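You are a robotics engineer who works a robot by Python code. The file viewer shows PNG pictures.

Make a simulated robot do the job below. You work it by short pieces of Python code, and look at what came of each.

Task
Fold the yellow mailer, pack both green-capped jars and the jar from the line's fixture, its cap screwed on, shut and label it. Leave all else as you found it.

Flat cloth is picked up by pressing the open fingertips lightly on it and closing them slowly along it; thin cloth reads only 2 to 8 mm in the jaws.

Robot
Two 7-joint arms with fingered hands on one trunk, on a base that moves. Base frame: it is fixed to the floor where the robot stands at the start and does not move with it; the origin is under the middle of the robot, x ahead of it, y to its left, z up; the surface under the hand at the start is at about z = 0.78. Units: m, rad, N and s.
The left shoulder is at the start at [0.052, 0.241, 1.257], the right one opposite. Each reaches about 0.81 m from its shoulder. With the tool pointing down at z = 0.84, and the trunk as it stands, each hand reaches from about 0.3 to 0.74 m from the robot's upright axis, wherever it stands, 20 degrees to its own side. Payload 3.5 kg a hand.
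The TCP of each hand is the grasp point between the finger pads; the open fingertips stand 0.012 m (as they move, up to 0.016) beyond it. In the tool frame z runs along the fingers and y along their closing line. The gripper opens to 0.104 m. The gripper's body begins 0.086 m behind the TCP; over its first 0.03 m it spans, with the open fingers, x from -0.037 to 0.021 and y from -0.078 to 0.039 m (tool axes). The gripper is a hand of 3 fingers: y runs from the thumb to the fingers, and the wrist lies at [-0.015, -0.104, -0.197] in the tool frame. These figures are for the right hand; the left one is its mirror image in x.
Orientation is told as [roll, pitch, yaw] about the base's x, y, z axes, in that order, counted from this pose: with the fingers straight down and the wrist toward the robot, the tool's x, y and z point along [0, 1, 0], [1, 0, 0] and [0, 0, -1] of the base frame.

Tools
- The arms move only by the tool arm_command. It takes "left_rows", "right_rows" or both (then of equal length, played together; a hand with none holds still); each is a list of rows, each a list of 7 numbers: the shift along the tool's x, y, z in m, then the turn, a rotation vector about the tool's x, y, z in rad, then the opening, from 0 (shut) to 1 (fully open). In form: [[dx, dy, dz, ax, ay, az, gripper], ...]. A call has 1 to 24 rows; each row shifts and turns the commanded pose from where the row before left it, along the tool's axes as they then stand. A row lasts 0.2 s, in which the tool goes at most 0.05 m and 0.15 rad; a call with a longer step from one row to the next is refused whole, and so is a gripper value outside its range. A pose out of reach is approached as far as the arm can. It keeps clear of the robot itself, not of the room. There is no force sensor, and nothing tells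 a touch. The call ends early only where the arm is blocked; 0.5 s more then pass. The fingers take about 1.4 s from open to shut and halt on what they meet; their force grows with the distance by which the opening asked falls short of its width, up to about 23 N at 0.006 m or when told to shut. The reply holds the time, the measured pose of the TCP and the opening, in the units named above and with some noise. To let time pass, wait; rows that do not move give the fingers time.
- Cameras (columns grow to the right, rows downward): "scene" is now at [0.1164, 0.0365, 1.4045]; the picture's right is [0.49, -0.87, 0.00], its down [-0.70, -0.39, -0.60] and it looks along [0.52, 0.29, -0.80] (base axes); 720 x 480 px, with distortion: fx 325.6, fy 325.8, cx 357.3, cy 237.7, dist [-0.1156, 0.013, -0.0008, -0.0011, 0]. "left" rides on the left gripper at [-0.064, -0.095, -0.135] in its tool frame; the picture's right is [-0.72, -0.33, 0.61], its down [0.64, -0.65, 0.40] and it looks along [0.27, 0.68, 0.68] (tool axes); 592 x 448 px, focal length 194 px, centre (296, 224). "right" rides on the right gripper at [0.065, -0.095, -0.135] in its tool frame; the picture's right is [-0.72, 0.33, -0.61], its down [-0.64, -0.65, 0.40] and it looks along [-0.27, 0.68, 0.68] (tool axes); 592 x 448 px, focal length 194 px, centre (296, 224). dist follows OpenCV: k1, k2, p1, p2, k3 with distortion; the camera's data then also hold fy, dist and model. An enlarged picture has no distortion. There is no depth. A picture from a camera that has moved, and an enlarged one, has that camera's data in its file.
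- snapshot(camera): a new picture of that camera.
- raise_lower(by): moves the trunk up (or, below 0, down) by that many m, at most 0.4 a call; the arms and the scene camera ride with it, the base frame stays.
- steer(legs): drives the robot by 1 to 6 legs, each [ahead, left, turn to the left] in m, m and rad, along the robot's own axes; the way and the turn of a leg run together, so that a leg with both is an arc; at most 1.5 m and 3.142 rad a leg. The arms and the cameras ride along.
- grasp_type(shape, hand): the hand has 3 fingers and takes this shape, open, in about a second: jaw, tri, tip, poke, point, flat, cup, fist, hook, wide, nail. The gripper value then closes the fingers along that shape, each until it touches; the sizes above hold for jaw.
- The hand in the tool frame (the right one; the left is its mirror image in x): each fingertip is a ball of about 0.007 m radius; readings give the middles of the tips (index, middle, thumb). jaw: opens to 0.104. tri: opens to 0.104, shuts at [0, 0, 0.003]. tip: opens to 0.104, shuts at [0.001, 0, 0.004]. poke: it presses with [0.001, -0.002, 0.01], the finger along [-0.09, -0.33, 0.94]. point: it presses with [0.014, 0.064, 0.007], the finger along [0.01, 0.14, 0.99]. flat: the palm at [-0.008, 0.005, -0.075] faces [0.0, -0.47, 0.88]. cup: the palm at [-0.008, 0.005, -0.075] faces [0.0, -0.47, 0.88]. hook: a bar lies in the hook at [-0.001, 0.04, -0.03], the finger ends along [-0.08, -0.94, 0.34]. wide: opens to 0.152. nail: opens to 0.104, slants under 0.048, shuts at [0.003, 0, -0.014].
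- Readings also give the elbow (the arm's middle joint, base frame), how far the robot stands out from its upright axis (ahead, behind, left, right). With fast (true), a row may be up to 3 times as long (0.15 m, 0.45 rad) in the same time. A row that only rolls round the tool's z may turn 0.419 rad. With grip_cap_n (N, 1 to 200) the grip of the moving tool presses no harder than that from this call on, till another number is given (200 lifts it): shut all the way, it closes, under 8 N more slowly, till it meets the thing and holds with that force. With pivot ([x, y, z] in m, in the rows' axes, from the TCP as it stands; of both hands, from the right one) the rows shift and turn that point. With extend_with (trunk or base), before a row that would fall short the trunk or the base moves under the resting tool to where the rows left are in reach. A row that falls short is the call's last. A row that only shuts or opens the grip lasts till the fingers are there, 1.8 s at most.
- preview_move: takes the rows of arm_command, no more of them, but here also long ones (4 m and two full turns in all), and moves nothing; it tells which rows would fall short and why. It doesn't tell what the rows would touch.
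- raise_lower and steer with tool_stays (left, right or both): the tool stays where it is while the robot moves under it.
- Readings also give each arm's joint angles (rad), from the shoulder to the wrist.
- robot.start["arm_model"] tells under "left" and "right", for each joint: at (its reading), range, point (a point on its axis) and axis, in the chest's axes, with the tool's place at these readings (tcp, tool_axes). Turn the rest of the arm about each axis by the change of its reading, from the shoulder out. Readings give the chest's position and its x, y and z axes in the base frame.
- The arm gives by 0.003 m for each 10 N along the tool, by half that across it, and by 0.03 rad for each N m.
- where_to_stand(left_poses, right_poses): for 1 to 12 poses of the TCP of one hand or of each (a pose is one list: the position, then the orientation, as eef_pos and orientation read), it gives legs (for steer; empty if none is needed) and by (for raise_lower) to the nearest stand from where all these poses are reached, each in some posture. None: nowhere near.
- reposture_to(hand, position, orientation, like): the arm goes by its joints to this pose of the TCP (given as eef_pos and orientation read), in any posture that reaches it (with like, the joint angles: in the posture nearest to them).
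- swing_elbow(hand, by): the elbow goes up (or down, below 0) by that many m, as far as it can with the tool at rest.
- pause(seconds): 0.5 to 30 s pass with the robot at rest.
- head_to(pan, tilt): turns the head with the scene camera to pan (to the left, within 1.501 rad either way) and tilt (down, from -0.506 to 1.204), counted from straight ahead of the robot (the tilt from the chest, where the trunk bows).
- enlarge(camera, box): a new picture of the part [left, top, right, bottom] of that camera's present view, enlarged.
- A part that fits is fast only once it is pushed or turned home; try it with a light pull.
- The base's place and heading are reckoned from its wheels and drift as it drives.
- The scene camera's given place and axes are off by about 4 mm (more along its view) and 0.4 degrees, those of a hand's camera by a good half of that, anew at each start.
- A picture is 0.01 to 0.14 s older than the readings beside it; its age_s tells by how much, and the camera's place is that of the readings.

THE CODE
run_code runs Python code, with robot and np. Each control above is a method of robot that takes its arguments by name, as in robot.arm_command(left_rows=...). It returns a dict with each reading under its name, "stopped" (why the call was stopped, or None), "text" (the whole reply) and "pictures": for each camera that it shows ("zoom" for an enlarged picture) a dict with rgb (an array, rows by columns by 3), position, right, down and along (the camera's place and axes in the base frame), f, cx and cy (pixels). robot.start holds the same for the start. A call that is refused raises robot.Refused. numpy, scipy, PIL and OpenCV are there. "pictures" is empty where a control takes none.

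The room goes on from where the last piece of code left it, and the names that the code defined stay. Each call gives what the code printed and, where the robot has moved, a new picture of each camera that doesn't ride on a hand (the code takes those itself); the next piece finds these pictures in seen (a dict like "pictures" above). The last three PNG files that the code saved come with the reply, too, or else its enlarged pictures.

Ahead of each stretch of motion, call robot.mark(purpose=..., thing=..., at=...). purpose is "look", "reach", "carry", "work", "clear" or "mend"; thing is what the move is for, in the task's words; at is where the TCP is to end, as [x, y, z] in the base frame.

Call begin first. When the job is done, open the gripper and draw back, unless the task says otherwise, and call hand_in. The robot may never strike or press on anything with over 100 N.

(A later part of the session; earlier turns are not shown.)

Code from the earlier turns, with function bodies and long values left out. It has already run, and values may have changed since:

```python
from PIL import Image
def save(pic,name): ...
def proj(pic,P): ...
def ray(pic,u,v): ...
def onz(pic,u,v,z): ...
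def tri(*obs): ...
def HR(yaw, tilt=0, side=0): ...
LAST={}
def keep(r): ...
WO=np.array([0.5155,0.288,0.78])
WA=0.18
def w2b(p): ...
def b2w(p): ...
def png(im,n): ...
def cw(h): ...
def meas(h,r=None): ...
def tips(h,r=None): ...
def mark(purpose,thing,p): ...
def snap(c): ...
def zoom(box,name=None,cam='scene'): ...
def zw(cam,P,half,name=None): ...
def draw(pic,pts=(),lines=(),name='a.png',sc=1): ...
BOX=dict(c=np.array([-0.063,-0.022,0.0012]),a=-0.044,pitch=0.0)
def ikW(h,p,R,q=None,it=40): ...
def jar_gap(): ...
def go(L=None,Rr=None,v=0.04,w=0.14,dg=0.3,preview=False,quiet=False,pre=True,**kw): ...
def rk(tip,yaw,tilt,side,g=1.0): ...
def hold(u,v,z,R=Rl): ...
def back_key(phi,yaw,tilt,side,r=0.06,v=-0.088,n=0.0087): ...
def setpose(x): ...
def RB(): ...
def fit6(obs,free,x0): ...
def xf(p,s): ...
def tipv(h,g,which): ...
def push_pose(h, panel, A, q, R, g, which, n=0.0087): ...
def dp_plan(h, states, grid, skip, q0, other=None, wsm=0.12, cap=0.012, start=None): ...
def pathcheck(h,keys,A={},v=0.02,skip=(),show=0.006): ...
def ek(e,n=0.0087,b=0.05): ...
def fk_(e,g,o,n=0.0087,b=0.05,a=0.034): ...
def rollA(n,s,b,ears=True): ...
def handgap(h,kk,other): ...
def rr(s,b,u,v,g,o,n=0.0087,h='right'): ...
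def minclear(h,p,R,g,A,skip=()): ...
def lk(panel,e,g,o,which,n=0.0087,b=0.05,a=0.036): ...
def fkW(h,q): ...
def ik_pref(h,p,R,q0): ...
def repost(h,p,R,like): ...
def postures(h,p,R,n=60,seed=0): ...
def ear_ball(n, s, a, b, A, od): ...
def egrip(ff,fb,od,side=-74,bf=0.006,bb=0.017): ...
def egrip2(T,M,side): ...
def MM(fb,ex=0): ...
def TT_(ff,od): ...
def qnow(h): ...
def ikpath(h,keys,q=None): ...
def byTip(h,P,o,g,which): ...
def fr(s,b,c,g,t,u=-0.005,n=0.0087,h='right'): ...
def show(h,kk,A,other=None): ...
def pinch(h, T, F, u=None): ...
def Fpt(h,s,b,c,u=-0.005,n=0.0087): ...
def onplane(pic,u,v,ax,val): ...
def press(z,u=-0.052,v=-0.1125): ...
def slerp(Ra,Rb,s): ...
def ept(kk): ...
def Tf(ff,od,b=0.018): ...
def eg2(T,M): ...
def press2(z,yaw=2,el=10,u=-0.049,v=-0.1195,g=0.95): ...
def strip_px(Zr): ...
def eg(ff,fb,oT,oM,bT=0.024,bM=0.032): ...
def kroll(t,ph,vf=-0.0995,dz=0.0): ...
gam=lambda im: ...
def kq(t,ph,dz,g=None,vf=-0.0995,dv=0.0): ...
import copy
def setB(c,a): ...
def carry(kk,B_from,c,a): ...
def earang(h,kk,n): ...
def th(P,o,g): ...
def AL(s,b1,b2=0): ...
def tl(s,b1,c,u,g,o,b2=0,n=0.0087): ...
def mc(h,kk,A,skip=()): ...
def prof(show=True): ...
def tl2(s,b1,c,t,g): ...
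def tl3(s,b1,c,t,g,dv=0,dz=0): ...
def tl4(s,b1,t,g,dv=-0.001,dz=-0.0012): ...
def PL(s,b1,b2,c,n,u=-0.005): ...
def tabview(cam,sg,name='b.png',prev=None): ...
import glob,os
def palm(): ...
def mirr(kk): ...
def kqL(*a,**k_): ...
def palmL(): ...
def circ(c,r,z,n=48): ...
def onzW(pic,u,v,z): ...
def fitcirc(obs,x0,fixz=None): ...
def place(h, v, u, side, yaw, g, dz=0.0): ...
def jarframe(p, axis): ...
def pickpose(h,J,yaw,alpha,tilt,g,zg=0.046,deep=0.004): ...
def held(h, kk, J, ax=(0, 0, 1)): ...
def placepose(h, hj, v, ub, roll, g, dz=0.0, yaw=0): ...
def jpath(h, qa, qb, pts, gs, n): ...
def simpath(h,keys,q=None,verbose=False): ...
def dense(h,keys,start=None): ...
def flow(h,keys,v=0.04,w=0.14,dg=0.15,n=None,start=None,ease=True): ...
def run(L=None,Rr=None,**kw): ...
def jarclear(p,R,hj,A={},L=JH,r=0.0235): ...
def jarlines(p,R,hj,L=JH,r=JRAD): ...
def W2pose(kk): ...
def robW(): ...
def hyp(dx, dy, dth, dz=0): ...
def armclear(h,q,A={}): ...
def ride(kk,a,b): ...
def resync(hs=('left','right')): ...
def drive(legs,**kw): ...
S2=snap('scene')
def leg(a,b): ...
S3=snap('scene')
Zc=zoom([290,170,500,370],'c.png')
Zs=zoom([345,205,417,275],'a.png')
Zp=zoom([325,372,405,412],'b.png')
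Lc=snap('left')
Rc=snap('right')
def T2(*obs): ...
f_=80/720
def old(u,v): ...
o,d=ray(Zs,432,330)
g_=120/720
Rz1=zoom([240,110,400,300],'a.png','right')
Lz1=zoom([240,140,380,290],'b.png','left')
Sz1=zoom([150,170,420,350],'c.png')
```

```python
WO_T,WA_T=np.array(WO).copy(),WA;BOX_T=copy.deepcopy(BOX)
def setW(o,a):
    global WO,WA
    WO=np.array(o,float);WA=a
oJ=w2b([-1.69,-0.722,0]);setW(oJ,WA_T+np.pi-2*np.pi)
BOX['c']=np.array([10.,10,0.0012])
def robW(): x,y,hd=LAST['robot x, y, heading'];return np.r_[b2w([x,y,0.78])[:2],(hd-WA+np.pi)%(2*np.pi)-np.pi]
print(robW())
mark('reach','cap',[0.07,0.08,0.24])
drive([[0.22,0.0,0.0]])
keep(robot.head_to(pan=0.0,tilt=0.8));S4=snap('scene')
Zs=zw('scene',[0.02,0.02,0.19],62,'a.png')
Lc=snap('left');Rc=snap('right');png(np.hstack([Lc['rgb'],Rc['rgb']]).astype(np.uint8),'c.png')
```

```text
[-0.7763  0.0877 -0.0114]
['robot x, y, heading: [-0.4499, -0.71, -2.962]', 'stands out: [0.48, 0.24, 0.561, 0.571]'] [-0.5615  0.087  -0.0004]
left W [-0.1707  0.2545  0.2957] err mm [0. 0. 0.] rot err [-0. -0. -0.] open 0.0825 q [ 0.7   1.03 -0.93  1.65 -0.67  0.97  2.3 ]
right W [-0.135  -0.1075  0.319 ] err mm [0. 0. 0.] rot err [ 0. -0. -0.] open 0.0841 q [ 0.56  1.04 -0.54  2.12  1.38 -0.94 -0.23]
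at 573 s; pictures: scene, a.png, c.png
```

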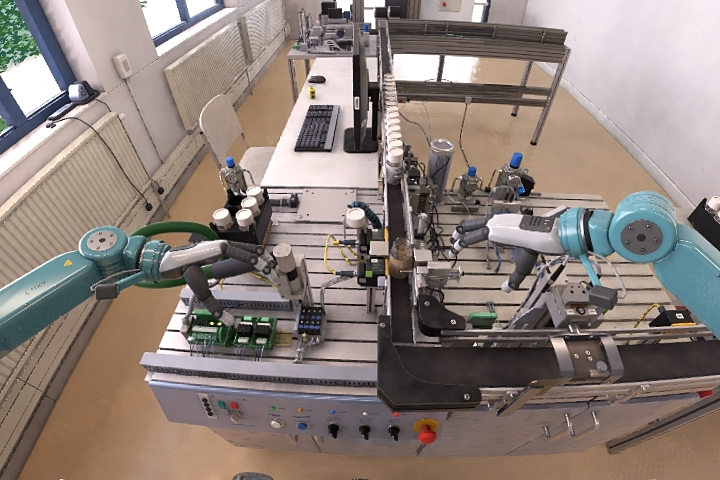

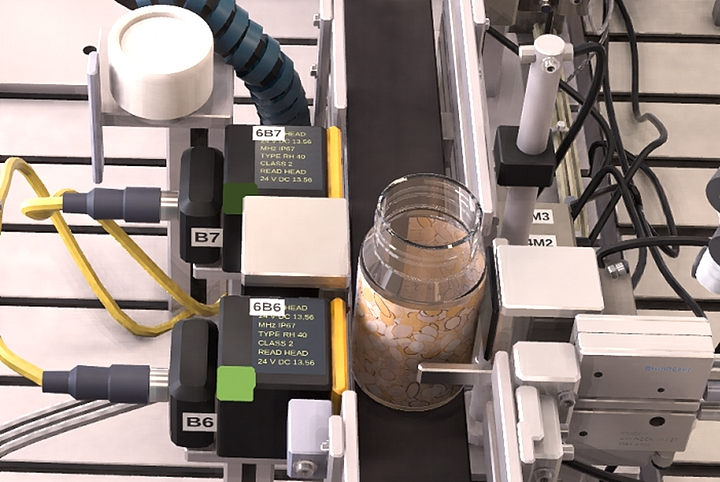

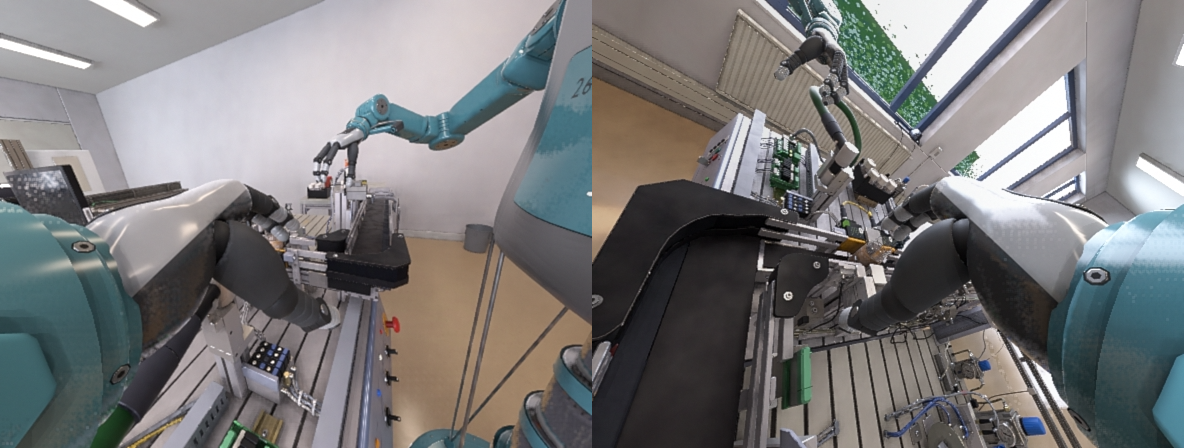

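```python
Rz2=zoom([240,205,330,273],'a.png','right')
Sj=zoom([378,228,426,284],'b.png');Sc=zoom([334,196,382,238],'c.png')
print(Sj['rgb'].shape,Sc['rgb'].shape)
```

```text
(482, 720, 3) (482, 720, 3)
at 573 s; pictures: a.png, b.png, c.png
```

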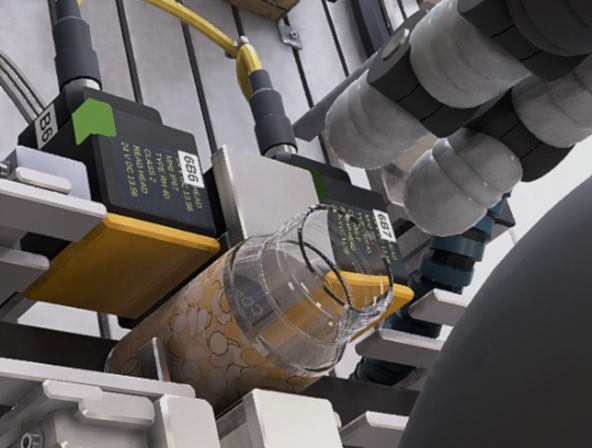

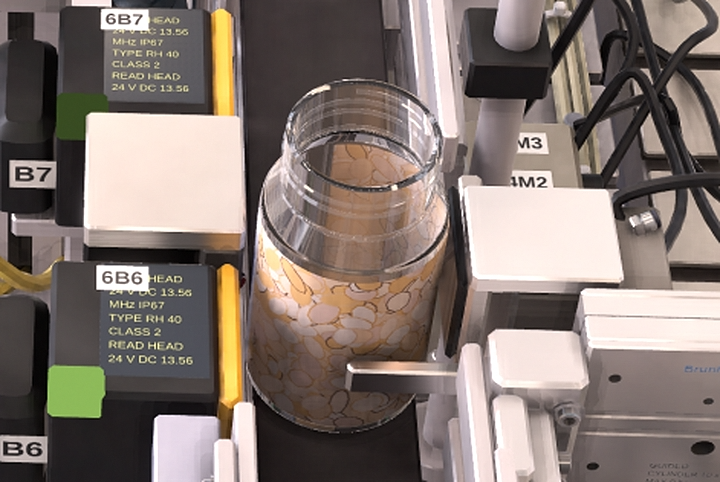

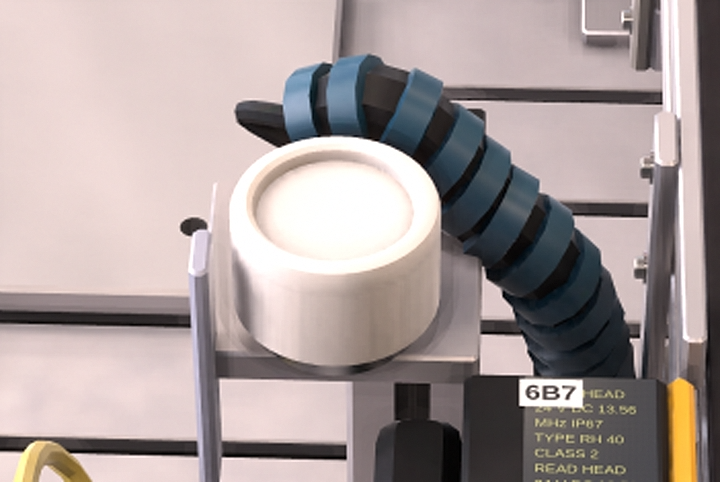

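```python
mouth=[(Sj,*p) for p in[(285,128),(305,93),(362,79),(420,98),(443,142),(420,179),(368,192),(308,172)]]+[(Rz2,*p) for p in[(298,228),(318,205),(355,216),(385,255),(392,295),(372,314),(338,303),(308,268)]]
X=T2((Sj,364,135),(Rz2,345,259));print(X)
cM=fitcirc(mouth,[*X[0][:2],0.018,X[0][2]])
print('jawL',T2((Sj,84,229),(Rz2,222,146)),'jawR near-left',T2((Sj,466,277),(Rz2,252,390)),'pin tip',T2((Sj,348,366),(Rz2,155,338)))
for z in(0.11,0.12,0.13):
    print(z,end=' ');fitcirc([(Sj,*p) for p in[(247,370),(265,404),(300,426),(345,433),(390,421),(413,398)]],[*cM[:2],0.023],fixz=z)
capP=[(Sc,*p) for p in[(230,205),(252,160),(300,139),(345,136),(410,158),(441,208),(418,252),(335,275),(255,250)]]
print('cap',T2((Sc,335,205),(Sz1,552,125)))
for z in(0.2,0.21,0.22):
    print(z,end=' ');fitcirc(capP,[0.07,0.08,0.021],fixz=z)
print('post top',T2((Zs,546,44),(Sz1,689,123)))
```

```text
(array([ 0.0115, -0.0046,  0.217 ]), [0.0015, 0.0015])
[ 0.0099 -0.0045  0.0192  0.2191] [ 0.7 -0.8 -2.6 -1.8 -0.4  1.2  1.9  2.  -2.6 -2.1  1.2  2.   1.7  0.8  0.1 -1.3]
jawL (array([0.0146, 0.0633, 0.1788]), [0.0016, 0.0016]) jawR near-left (array([-0.0052, -0.0315,  0.183 ]), [0.0016, 0.0016]) pin tip (array([-0.0151, -0.0031,  0.1593]), [0.0012, 0.0012])
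0.11 [ 0.0232 -0.0066  0.024 ] [-0.1  0.1 -0.  -0.1  0.1 -0. ]
0.12 [ 0.0153 -0.0051  0.0236] [-0.1  0.1 -0.  -0.1  0.1 -0. ]
0.13 [ 0.0074 -0.0036  0.0232] [-0.1  0.1 -0.  -0.1  0.1 -0. ]
cap (array([0.1064, 0.095 , 0.2145]), [0.0004, 0.0004])
0.2 [0.1229 0.0949 0.0218] [-0.1  0.6  0.1 -0.2 -0.6  0.1  0.7 -0.3 -0.4]
0.21 [0.1117 0.0947 0.0214] [-0.1  0.6  0.1 -0.2 -0.6  0.1  0.7 -0.3 -0.4]
0.22 [0.1004 0.0945 0.021 ] [-0.1  0.6  0.1 -0.2 -0.6  0.1  0.6 -0.3 -0.4]
post top (array([ 0.0864, -0.0552,  0.2293]), [0.0, 0.0])
at 573 s; pictures: none, as the robot has not moved
```

```python
Sw=zoom([330,192,392,240],'a.png')
save(Sz1,'b.png')
print('hose top',T2((Sc,347,62),(Sz1,556,104)),'hose mid',T2((Sc,470,125),(Sz1,578,117)),'plate top front',T2((Sc,198,272),(Sz1,529,139)),'plate top back',T2((Sc,201,233),(Sz1,529,130)),'shelf front right',T2((Sc,479,364),(Sz1,578,158)))
JF=np.array([0.012,-0.004,0.123]);CAP=np.array([0.106,0.095,0.2145])
q=qnow('right')
for yaw in range(60,141,20):
    q,e,m=ikW('right',JF+[0,0,0.1],HR(yaw),q,it=60);print(yaw,np.round(q,2),'%.4f %.2f'%(e,m),np.round(fkW('right',q)[2][3],2))
q=qnow('right')
for yaw in range(40,-101,-20):
    q,e,m=ikW('right',JF+[0,0,0.1],HR(yaw),q,it=60);print(yaw,np.round(q,2),'%.4f %.2f'%(e,m),np.round(fkW('right',q)[2][3],2))
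for yaw in(0,15,30):print(yaw,postures('right',CAP,HR(yaw),n=10)[:2])
```

```text
hose top (array([0.1524, 0.0917, 0.2135]), [0.0007, 0.0007]) hose mid (array([0.157 , 0.0656, 0.1922]), [0.0007, 0.0007]) plate top front (array([0.1091, 0.1225, 0.1937]), [0.0005, 0.0005]) plate top back (array([0.1026, 0.1215, 0.2105]), [0.0001, 0.0001]) shelf front right (array([0.1118, 0.0651, 0.1645]), [0.0004, 0.0004])
60 [ 1.03  0.35 -0.93  1.15  1.21 -1.11 -0.52] 0.0000 0.75 [-0.27 -0.24  0.41]
80 [ 1.14  0.25 -0.95  0.86  1.46 -1.24 -1.04] 0.0000 0.66 [-0.25 -0.21  0.43]
100 [ 1.32  0.01 -0.92  0.25  1.53 -1.44 -1.65] 0.0034 0.21 [-0.23 -0.13  0.48]
120 [ 1.31  0.02 -0.95  0.33  1.5  -1.62 -1.86] 0.0340 0.30 [-0.23 -0.14  0.48]
140 [ 1.33 -0.01 -1.01  0.33  1.45 -1.77 -2.12] 0.0570 0.23 [-0.23 -0.13  0.48]
40 [ 0.97  0.38 -0.93  1.34  0.89 -1.09  0.01] 0.0000 0.78 [-0.28 -0.25  0.39]
20 [ 0.96  0.37 -0.99  1.44  0.62 -1.17  0.51] 0.0000 0.77 [-0.29 -0.24  0.39]
0 [ 0.98  0.32 -1.05  1.45  0.42 -1.34  0.93] 0.0000 0.66 [-0.28 -0.23  0.39]
-20 [ 1.04  0.23 -1.13  1.38  0.33 -1.53  1.29] 0.0000 0.48 [-0.27 -0.2   0.4 ]
-40 [ 1.11  0.12 -1.2   1.21  0.35 -1.69  1.61] 0.0000 0.32 [-0.25 -0.17  0.42]
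-60 [ 1.2  -0.01 -1.27  0.95  0.45 -1.78  1.89] 0.0000 0.23 [-0.25 -0.12  0.44]
-80 [ 1.29 -0.24 -1.28  0.46  0.54 -1.76  2.06] 0.0000 0.16 [-0.25 -0.06  0.47]
-100 [ 1.3  -0.23 -1.26  0.46  0.62 -1.89  2.35] 0.0274 0.12 [-0.25 -0.06  0.47]
0 []
15 []
30 []
at 573 s; pictures: a.png, b.png
```

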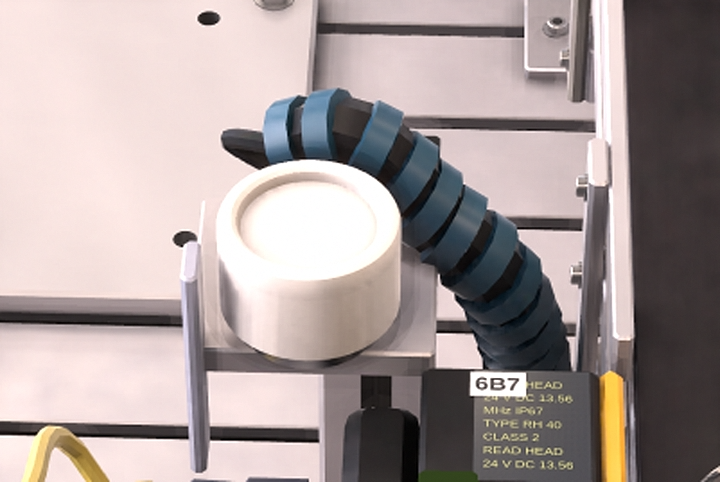

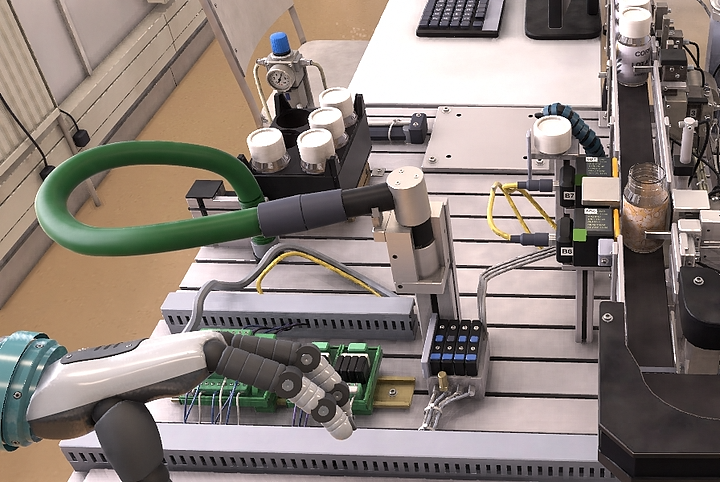

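```python
LAST0=dict(LAST)
for z in(0.205,0.2145):print(z,[np.round(onzW(Sw,*p,z)-CAP,4) for p in[(189,280),(192,243),(222,137),(275,100),(330,90)]])
for mv in[(0.05,0.08,0.0),(0.05,0.08,0.15),(0.06,0.12,0.1),(0.05,0.0,0.3),(0.04,0.05,0.25)]:
    hyp(*mv);q,e,m=ikW('right',CAP+[0,0,0.0],HR(58),np.array([1.2,0.2,-0.95,0.8,1.2,-1.1,-0.5]),it=80)
    s='%s cap q4 %.2f e %.4f m %.2f |'%(mv,q[3],e,m)
    for rng in(range(60,141,10),range(40,-101,-10)):
        q=np.array([1.0,0.35,-0.93,1.3,1.1,-1.1,-0.3]);last=None
        for yaw in rng:
            q,e,m=ikW('right',JF+[0,0,0.1],HR(yaw),q,it=60)
            if e<1e-4 and m>0.25 and q[3]>0.5:last=yaw
            else:break
        s+=' %s'%last
    print(s)
LAST.update(LAST0)
```

```text
0.205 [array([-0.0094,  0.0271, -0.0095]), array([ 0.0033,  0.0268, -0.0095]), array([ 0.0412,  0.0208, -0.0095]), array([ 0.055 ,  0.0083, -0.0095]), array([ 0.0587, -0.0051, -0.0095])]
0.2145 [array([-0.0197,  0.0264,  0.    ]), array([-0.0072,  0.0262,  0.    ]), array([0.03  , 0.0203, 0.    ]), array([0.0435, 0.0079, 0.    ]), array([ 0.0472, -0.0052,  0.    ])]
(0.05, 0.08, 0.0) cap q4 0.75 e 0.0000 m 0.56 | 120 -50
(0.05, 0.08, 0.15) cap q4 1.09 e 0.0000 m 0.85 | 140 -40
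(0.06, 0.12, 0.1) cap q4 1.10 e 0.0000 m 0.88 | 140 -40
(0.05, 0.0, 0.3) cap q4 1.23 e 0.0000 m 0.92 | 140 -20
(0.04, 0.05, 0.25) cap q4 1.16 e 0.0000 m 0.93 | 140 -30
at 573 s; pictures: none, as the robot has not moved
```

```python
a=robW();b=a+[0.05,0.06,0.15]
mark('reach','cap',CAP)
drive([leg(a,b)])
Rc=snap('right');save(Rc,'c.png')
Rz3=zw('right',CAP+[0,0,-0.01],36,'a.png');Rz4=zw('right',JF+[0,0,0.06],55,'b.png')
```

```text
['robot x, y, heading: [-0.491, -0.7774, -2.815]', 'stands out: [0.48, 0.24, 0.56, 0.572]'] [-0.509   0.146   0.1466]
left W [-0.1483  0.3692  0.2949] err mm [0. 0. 0.] rot err [ 0. -0. -0.] open 0.0825 q [ 0.7   1.03 -0.93  1.65 -0.67  0.97  2.3 ]
right W [-0.0586  0.016   0.3177] err mm [0. 0. 0.] rot err [ 0. -0. -0.] open 0.0841 q [ 0.56  1.04 -0.54  2.12  1.38 -0.94 -0.23]
at 575 s; pictures: scene, c.png, a.png, b.png
```

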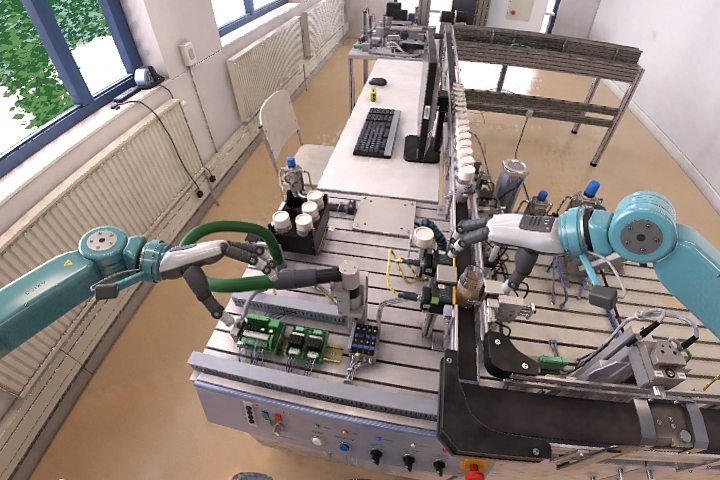

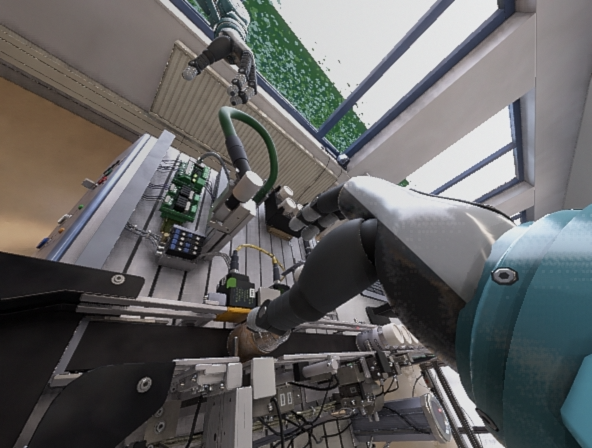

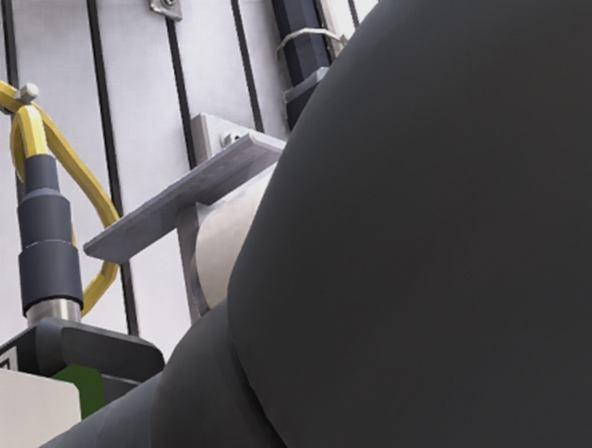

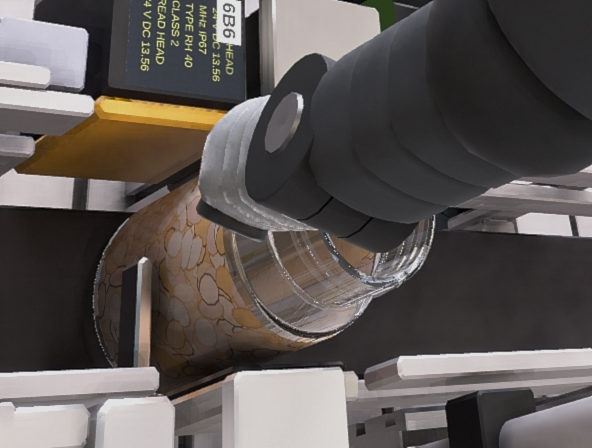

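```python
Sc2=zw('scene',CAP+[0.01,0,-0.01],30,'a.png');Sj2=zw('scene',JF+[0,0,0.055],34,'b.png')
Lc=snap('left');print(proj(Lc,w2b([CAP,JF+[0,0,0.095]])));save(Lc,'c.png')
```

```text
[[271.2299 221.7667]
 [316.1962 213.367 ]]
at 575 s; pictures: a.png, b.png, c.png
```

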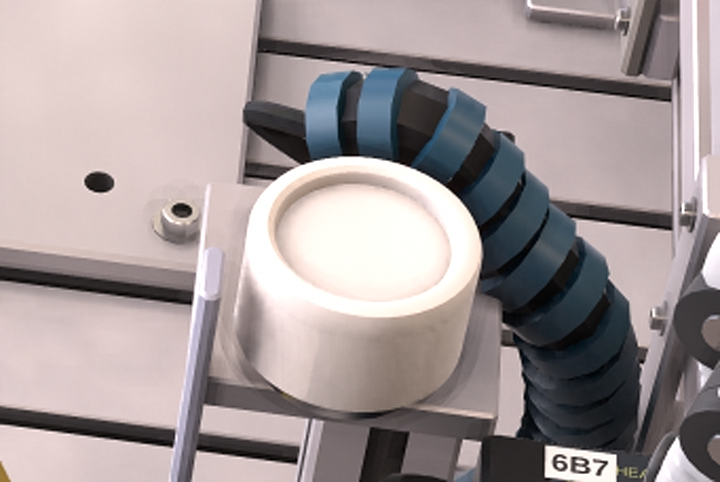

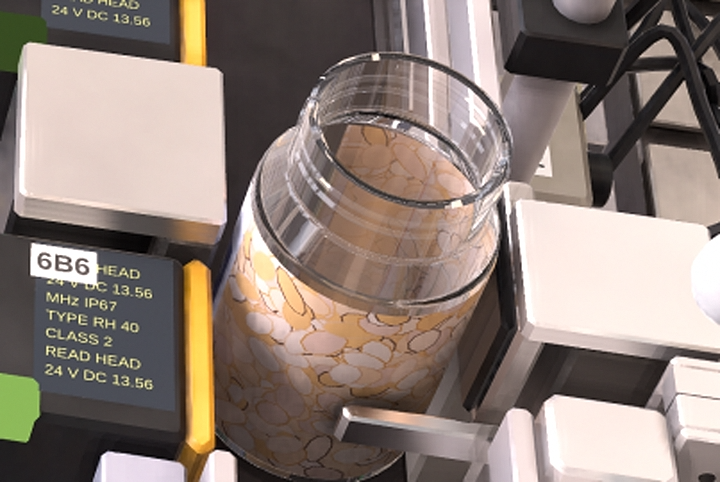

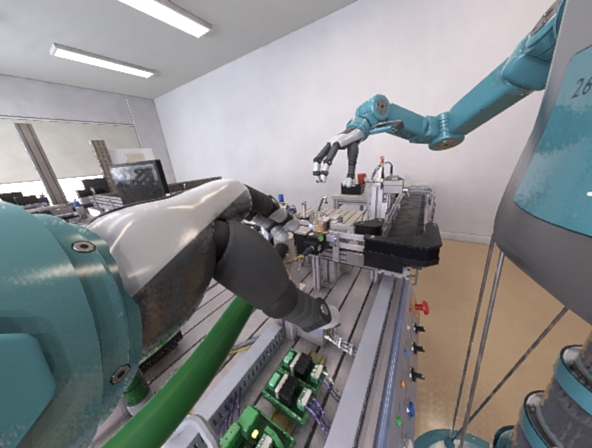

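```python
Lz=zoom([262,192,342,252],'a.png','left')
print('plate top front',T2((Sc2,210,296),(Rz3,252,135)),'plate bottom front',T2((Sc2,178,482),(Rz3,88,248)))
print('jawL near-left',T2((Sj2,18,190),(Rz4,258,-8)),'jawL near-right',T2((Sj2,224,222),(Rz4,262,97)),'jawR near-left',T2((Sj2,520,325),(Rz4,237,371)),'pin',T2((Sj2,345,409),(Rz4,146,260)))
cap2=[(Sc2,*p) for p in[(246,232),(268,183),(315,160),(360,156),(440,183),(481,250),(455,300),(375,319),(280,290)]]
for z in(0.205,0.2145,0.222):print(z,end=' ');fitcirc(cap2,[0.1,0.09,0.021],fixz=z)
m2=[(Sj2,*p) for p in[(307,110),(330,68),(385,53),(460,72),(505,120),(512,160),(485,198),(440,209),(360,188),(318,147)]]
for z in(0.21,0.218,0.225):print(z,end=' ');fitcirc(m2,[0.01,0.0,0.018],fixz=z)
print('cap by 3 head views',T2((Sc2,363,237),(Sc,335,205),(Sz1,552,125)),'mouth',T2((Sj2,410,131),(Sj,364,135),(Sz1,647,173)))
print('hose ring',T2((Sc2,392,69),(Sc,352,55)),'cable end',T2((Sc2,245,112),(Sc,236,113)))
```

```text
plate top front (array([0.1031, 0.1212, 0.1993]), [0.0003, 0.0003]) plate bottom front (array([0.1072, 0.1214, 0.1367]), [0.0034, 0.0034])
jawL near-left (array([0.0136, 0.062 , 0.1748]), [0.0025, 0.0025]) jawL near-right (array([0.0005, 0.0248, 0.1902]), [0.0017, 0.0017]) jawR near-left (array([-0.0054, -0.0339,  0.1794]), [0.0003, 0.0003]) pin (array([-0.0148, -0.0051,  0.1564]), [0.0003, 0.0003])
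0.205 [0.1167 0.094  0.0217] [ 0.  -0.2 -0.1  0.1  0.1 -0.1  0.2 -0.5  0.4]
0.2145 [0.107  0.0952 0.0213] [ 0.  -0.2 -0.1  0.1  0.1 -0.1  0.2 -0.5  0.4]
0.222 [0.0993 0.0962 0.021 ] [ 0.  -0.2 -0.1  0.1  0.1 -0.1  0.2 -0.5  0.3]
0.21 [ 0.0151 -0.0073  0.0193] [ 0.1  0.1 -0.3  0.2 -0.1 -0.   0.1 -0.1 -0.  -0. ]
0.218 [ 0.0084 -0.0046  0.019 ] [ 0.1  0.  -0.3  0.2 -0.1 -0.   0.1 -0.1 -0.  -0. ]
0.225 [ 0.0026 -0.0023  0.0187] [ 0.1  0.  -0.3  0.2 -0.1 -0.   0.1 -0.1 -0.  -0. ]
cap by 3 head views (array([0.1079, 0.0951, 0.2134]), [0.0001, 0.0005, 0.0003]) mouth (array([ 0.0033, -0.0027,  0.2235]), [0.0001, 0.0002, 0.0003])
hose ring (array([0.1459, 0.0912, 0.221 ]), [0.0002, 0.0002]) cable end (array([0.1568, 0.1163, 0.1963]), [0.0003, 0.0003])
at 575 s; pictures: a.png
```

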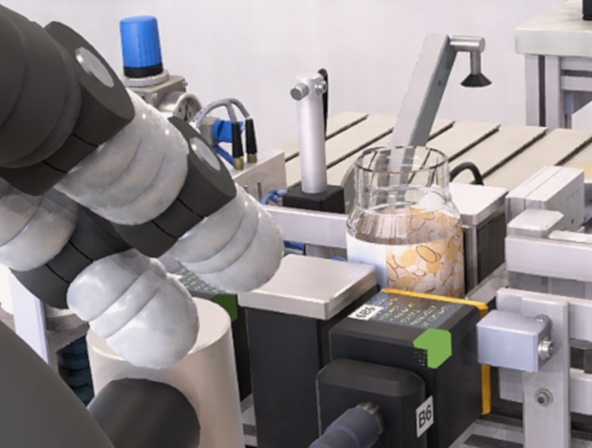

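```python
print('mouth',T2((Sj2,410,131),(Lz,402,161)),'post top',T2((Zs,546,44),(Lz,310,76)))
JF=np.array([0.009,-0.005,0.1235]);MZ=0.218;CAP=np.array([0.107,0.095,0.2145])
jl=[circ(JF,0.0238,JF[2]),circ(JF,0.0238,JF[2]+0.068),circ(JF,0.019,MZ)]
cl=[circ(CAP,0.0212,CAP[2]),circ(CAP,0.0212,CAP[2]-0.0225)]
draw(Rz3,[],cl,'a.png',1);draw(Rz4,[],jl,'b.png',1);draw(Lz,[],jl+cl,'c.png',1)
png(np.hstack([np.array(Image.open(n)) for n in('a.png','b.png','c.png')]),'d.png')
draw(Sc2,[],cl,'a.png',1);draw(Sj2,[],jl,'b.png',1);png(np.hstack([np.array(Image.open(n)) for n in('a.png','b.png')]),'c.png')
Image.open('d.png').save('b.png');os.remove('a.png');os.remove('d.png')
```

```text
mouth (array([ 0.0109, -0.0051,  0.2166]), [0.0014, 0.0014]) post top (array([ 0.0775, -0.0528,  0.2376]), [0.0003, 0.0003])
at 575 s; pictures: c.png, b.png
```

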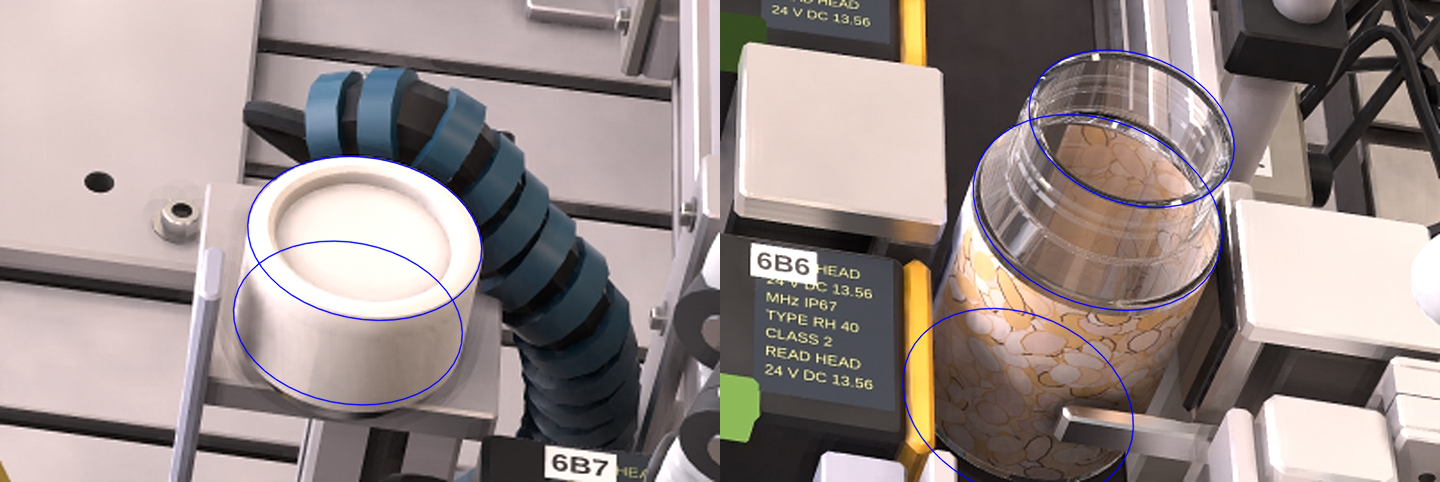

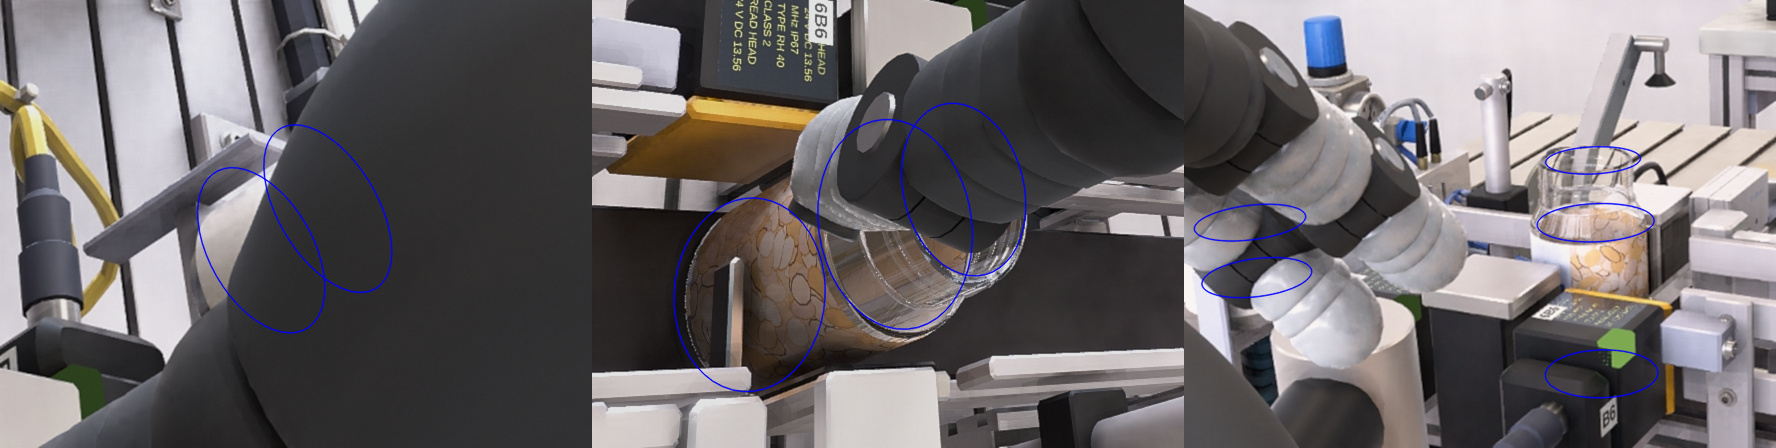

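```python
JF=np.array([0.0105,-0.006,0.125]);MZ=0.217;CH=0.024
cT=np.array([-0.0012,0.0005,0.0])   # where a round thing settles in the right jaw
def cappose(c,yaw,g,dz=0.0):
    R=HR(yaw);return (np.array(c,float)+[0,0,-0.0075+dz]-R@cT,R,g)
kH=cappose(CAP,62,0.54,0.04)
Rk=[((cw('right')[0]+kH[0])/2+[0,0,0.012],slerp(cw('right')[1],kH[1],0.6),0.65),kH]
simpath('right',Rk+[cappose(CAP,62,0.54)],verbose=True)
mark('reach','cap',cappose(CAP,62,0.54)[0])
run(None,flow('right',Rk,v=0.035))
cl=[circ(CAP,0.0212,CAP[2]),circ(CAP,0.0212,CAP[2]-CH)]
Rz3=zw('right',CAP+[0,0,0.0],75);draw(Rz3,[],cl,'a.png',1.3)
Sc2=zw('scene',CAP+[0.0,0,0.01],36);draw(Sc2,[],cl,'b.png',1)
Rz4=zw('right',JF+[0,0,0.07],60);draw(Rz4,[],[circ(JF,0.0236,JF[2]),circ(JF,0.0236,JF[2]+0.067),circ(JF,0.0188,MZ)],'c.png',1.3)
```

```text
[0.024 0.056 0.294] [ 0.89  0.72 -0.76  1.7   1.26 -1.15 -0.27] 0.0000 0.81
[0.106 0.095 0.247] [ 1.09  0.4  -0.89  1.08  1.23 -1.13 -0.52] 0.0000 0.80
[0.106 0.095 0.207] [ 1.05  0.37 -0.91  1.    1.24 -1.05 -0.59] 0.0000 0.77
margin 0.77 err 0.0000 maxstep 0.62 end [ 1.05  0.37 -0.91  1.    1.24 -1.05 -0.59]
right W [0.1066 0.0969 0.2495] err mm [0.9 1.8 2.5] rot err [-0.001 -0.003  0.006] open 0.0546 q [ 1.07  0.38 -0.83  1.08  1.2  -1.16 -0.54]
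at 576 s; pictures: scene, a.png, b.png, c.png
```

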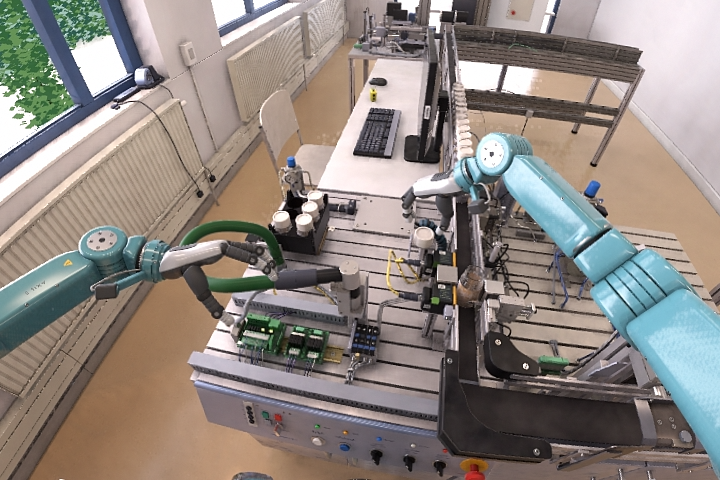

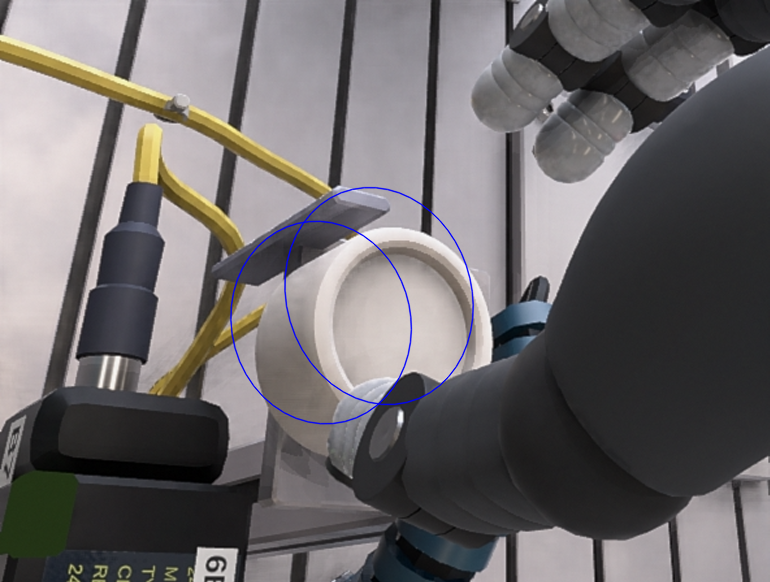

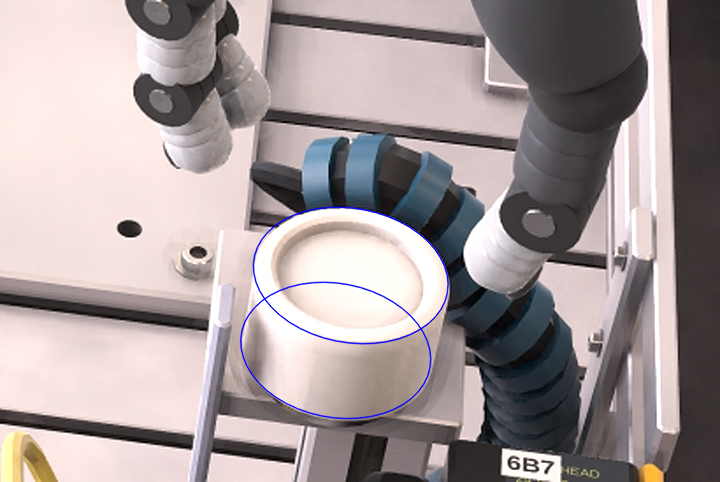

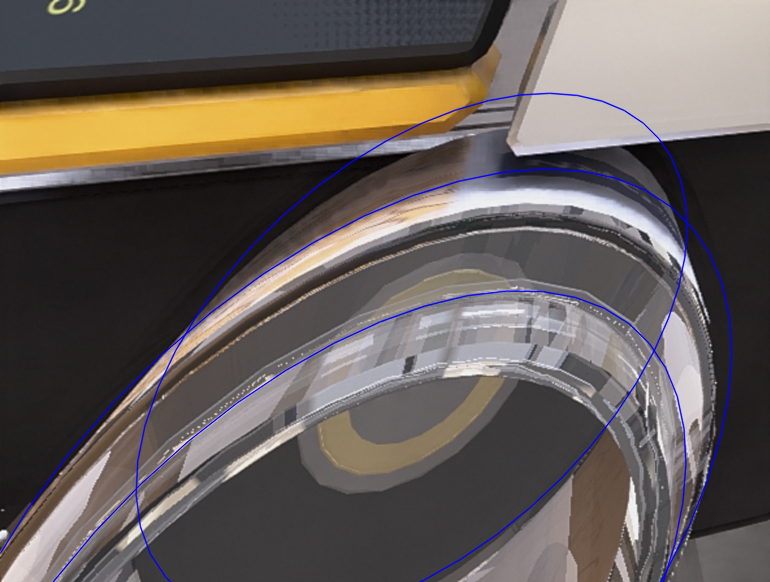

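```python
kk_=1/1.3
capR_=[(Rz3,u*kk_,v*kk_) for u,v in[(315,315),(325,265),(355,235),(395,227),(440,242),(475,282),(492,335),(322,365)]]
capS=[(Sc2,*p) for p in[(253,268),(270,228),(310,210),(345,208),(415,232),(449,285),(428,328),(360,345),(283,318)]]
c_=fitcirc(capR_+capS,[0.11,0.09,0.021,0.21])
print('tips',np.round(tips('right'),4));print(proj(Sc2,w2b(tips('right'))))
print('plate',T2((Sc2,224,323),(Rz3,345*kk_,192*kk_)),T2((Sc2,226,288),(Rz3,386*kk_,206*kk_)))
print('hose',T2((Sc2,322,140),(Rz3,522*kk_,302*kk_)),'cable end',T2((Sc2,252,172),(Rz3,540*kk_,278*kk_)))
r=robot.preview_move(right_rows=[[0,0,0,0,0,0,0.54]])
print(Rz3['position'],Rz3.get('age_s'),w2b(meas('right')[0]+meas('right')[1]@[0.065,-0.095,-0.135]))
Rz5=zw('right',CAP+[0,0,0.0],75);draw(Rz5,tips('right'),[circ(c_,c_[2],c_[3]),circ(c_,c_[2],c_[3]-CH)],'a.png',1.3)
```

```text
[0.1212 0.093  0.022  0.2002] [-0.2  0.6  0.3 -0.4 -0.5 -0.5  0.3 -0.   0.1  0.6  0.3  0.1 -0.3 -0.1  0.2 -0.2 -0.3]
tips [[0.1175 0.1309 0.2457]
 [0.1327 0.1222 0.246 ]
 [0.0906 0.0664 0.2472]]
[[203.416  121.6895]
 [246.3804  78.4424]
 [510.7723 232.8649]]
plate (array([0.1061, 0.1209, 0.1968]), [0.0006, 0.0006]) (array([0.1177, 0.1205, 0.1957]), [0.0, 0.0])
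hose (array([0.1467, 0.1003, 0.2129]), [0.0037, 0.0037]) cable end (array([0.1722, 0.1148, 0.1825]), [0.0005, 0.0005])
[-1.0185 -0.7665  1.1631] 0.036 [-1.0147 -0.7679  1.1642]
at 576 s; pictures: scene, a.png
```

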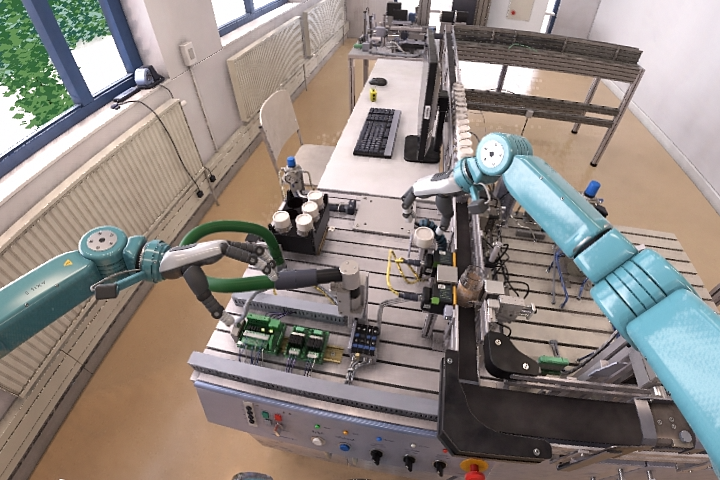

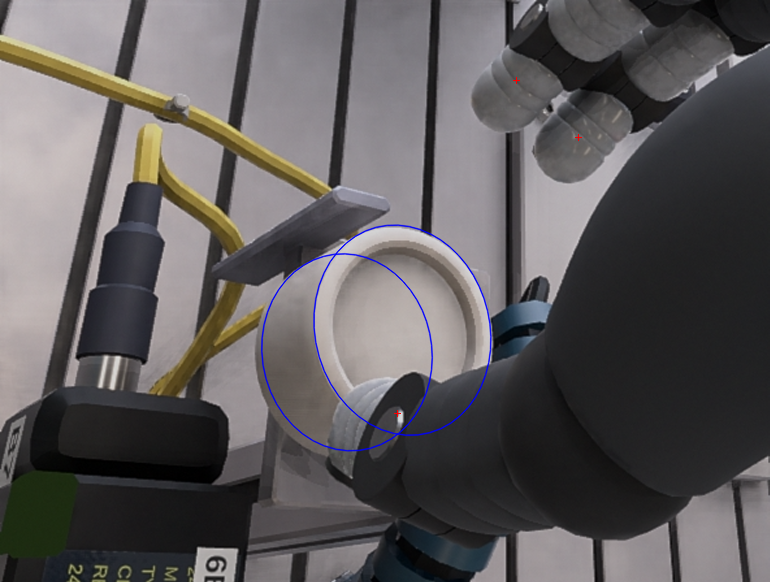

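```python
CAP=np.array([0.1195,0.0922,0.203]);CH=0.0255
def cappose(c,yaw,g,dz=0.0):
    R=HR(yaw);return (np.array(c,float)+[0,0,-0.0055+dz]-R@cT,R,g)
err=np.array([0.0008,0.0015,0.002])
k1=cappose(CAP-err,57,0.55,0.018);k2=cappose(CAP-err,57,0.55)
simpath('right',[k1,k2])
run(None,flow('right',[k1,k2],v=0.014))
cl=[circ(CAP,0.0217,CAP[2]),circ(CAP,0.0217,CAP[2]-CH)]
Rz3=zw('right',CAP+[0,0,0.0],75);draw(Rz3,tips('right'),cl,'a.png',1.3)
Sc2=zw('scene',CAP+[0.0,0,0.0],36);draw(Sc2,tips('right'),cl,'b.png',1)
```

```text
margin 0.75 err 0.0000 maxstep 0.10 end [ 1.03  0.34 -0.87  0.94  1.18 -1.01 -0.55]
right W [0.1186 0.0918 0.1966] err mm [1.2 0.8 1.1] rot err [0.004 0.002 0.007] open 0.0562 q [ 1.03  0.32 -0.83  0.93  1.15 -1.03 -0.56]
at 578 s; pictures: scene, a.png, b.png
```

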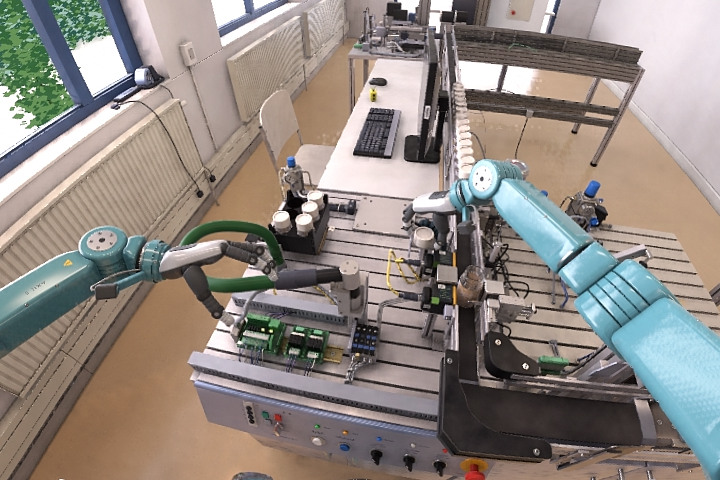

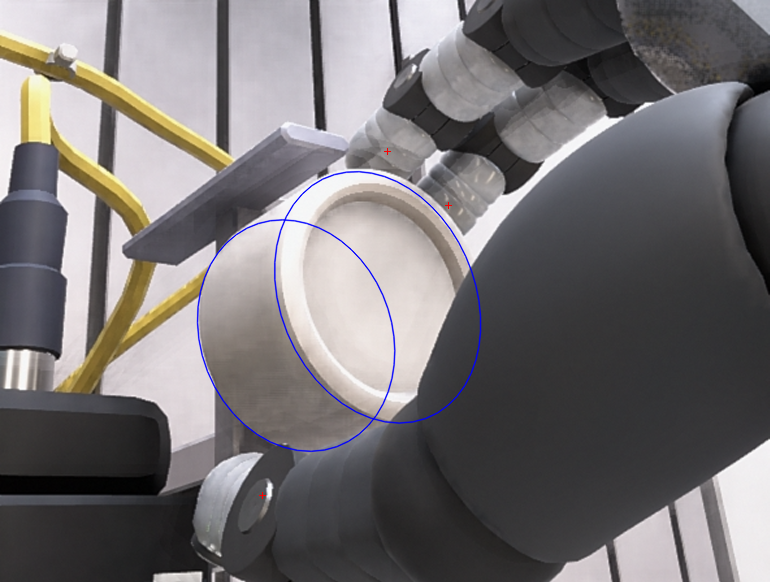

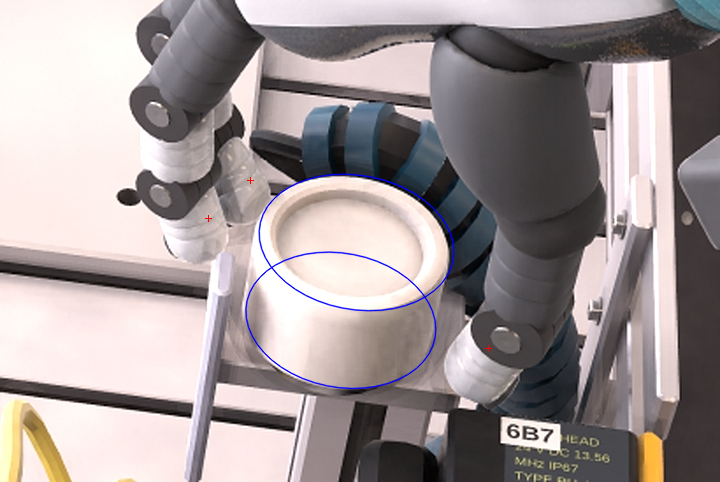

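```python
kc=cw('right')
run(None,[(kc[0],kc[1],0.44),(kc[0],kc[1],0.0)])
print(LAST['right_fingertips'])
pg,Rg=meas('right')
mark('carry','cap',[JF[0],JF[1],MZ+0.02])
run(None,flow('right',[(kc[0]+[0,0,0.012],kc[1],0.0),(kc[0]+[-0.004,-0.004,0.05],kc[1],0.0)],v=0.014))
def capmodel(hc):
    p,R=meas('right');c=p+R@hc[0];a=R@hc[1];e1=np.cross(a,[0.3,0.5,0.1]);e1/=np.linalg.norm(e1);e2=np.cross(a,e1);t=np.linspace(0,2*np.pi,41)[:,None]
    return [c-a*z+CR*(np.cos(t)*e1+np.sin(t)*e2) for z in(0,CH)]
CR=0.0217;hc=held('right',(pg,Rg),CAP);print(hc)
Rz3=zw('right',meas('right')[0]+[0,0,-0.005],60);draw(Rz3,[],capmodel(hc),'a.png',1.3)
Sc2=zw('scene',meas('right')[0]+[0,0,-0.012],36);draw(Sc2,[],capmodel(hc),'b.png',1)
Lz=zw('left',meas('right')[0]+[0,0,-0.005],22);draw(Lz,[],capmodel(hc),'c.png',1)
```

```text
right W [0.1185 0.0921 0.1966] err mm [1.  1.1 1.1] rot err [0.002 0.001 0.007] open 0.04 q [ 1.03  0.32 -0.83  0.93  1.15 -1.03 -0.56]
[[0.0064, 0.0268, 0.005], [-0.0112, 0.0269, 0.0041], [-0.0006, -0.0291, 0.004]]
right W [0.1131 0.0886 0.246 ] err mm [-0.3  1.6  0.5] rot err [0.003 0.001 0.007] open 0.0345 q [ 1.06  0.39 -0.82  1.09  1.14 -1.14 -0.45]
(array([-0.0008,  0.0007, -0.0064]), array([ 0.002,  0.001, -1.   ]))
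at 581 s; pictures: scene, a.png, b.png, c.png
```

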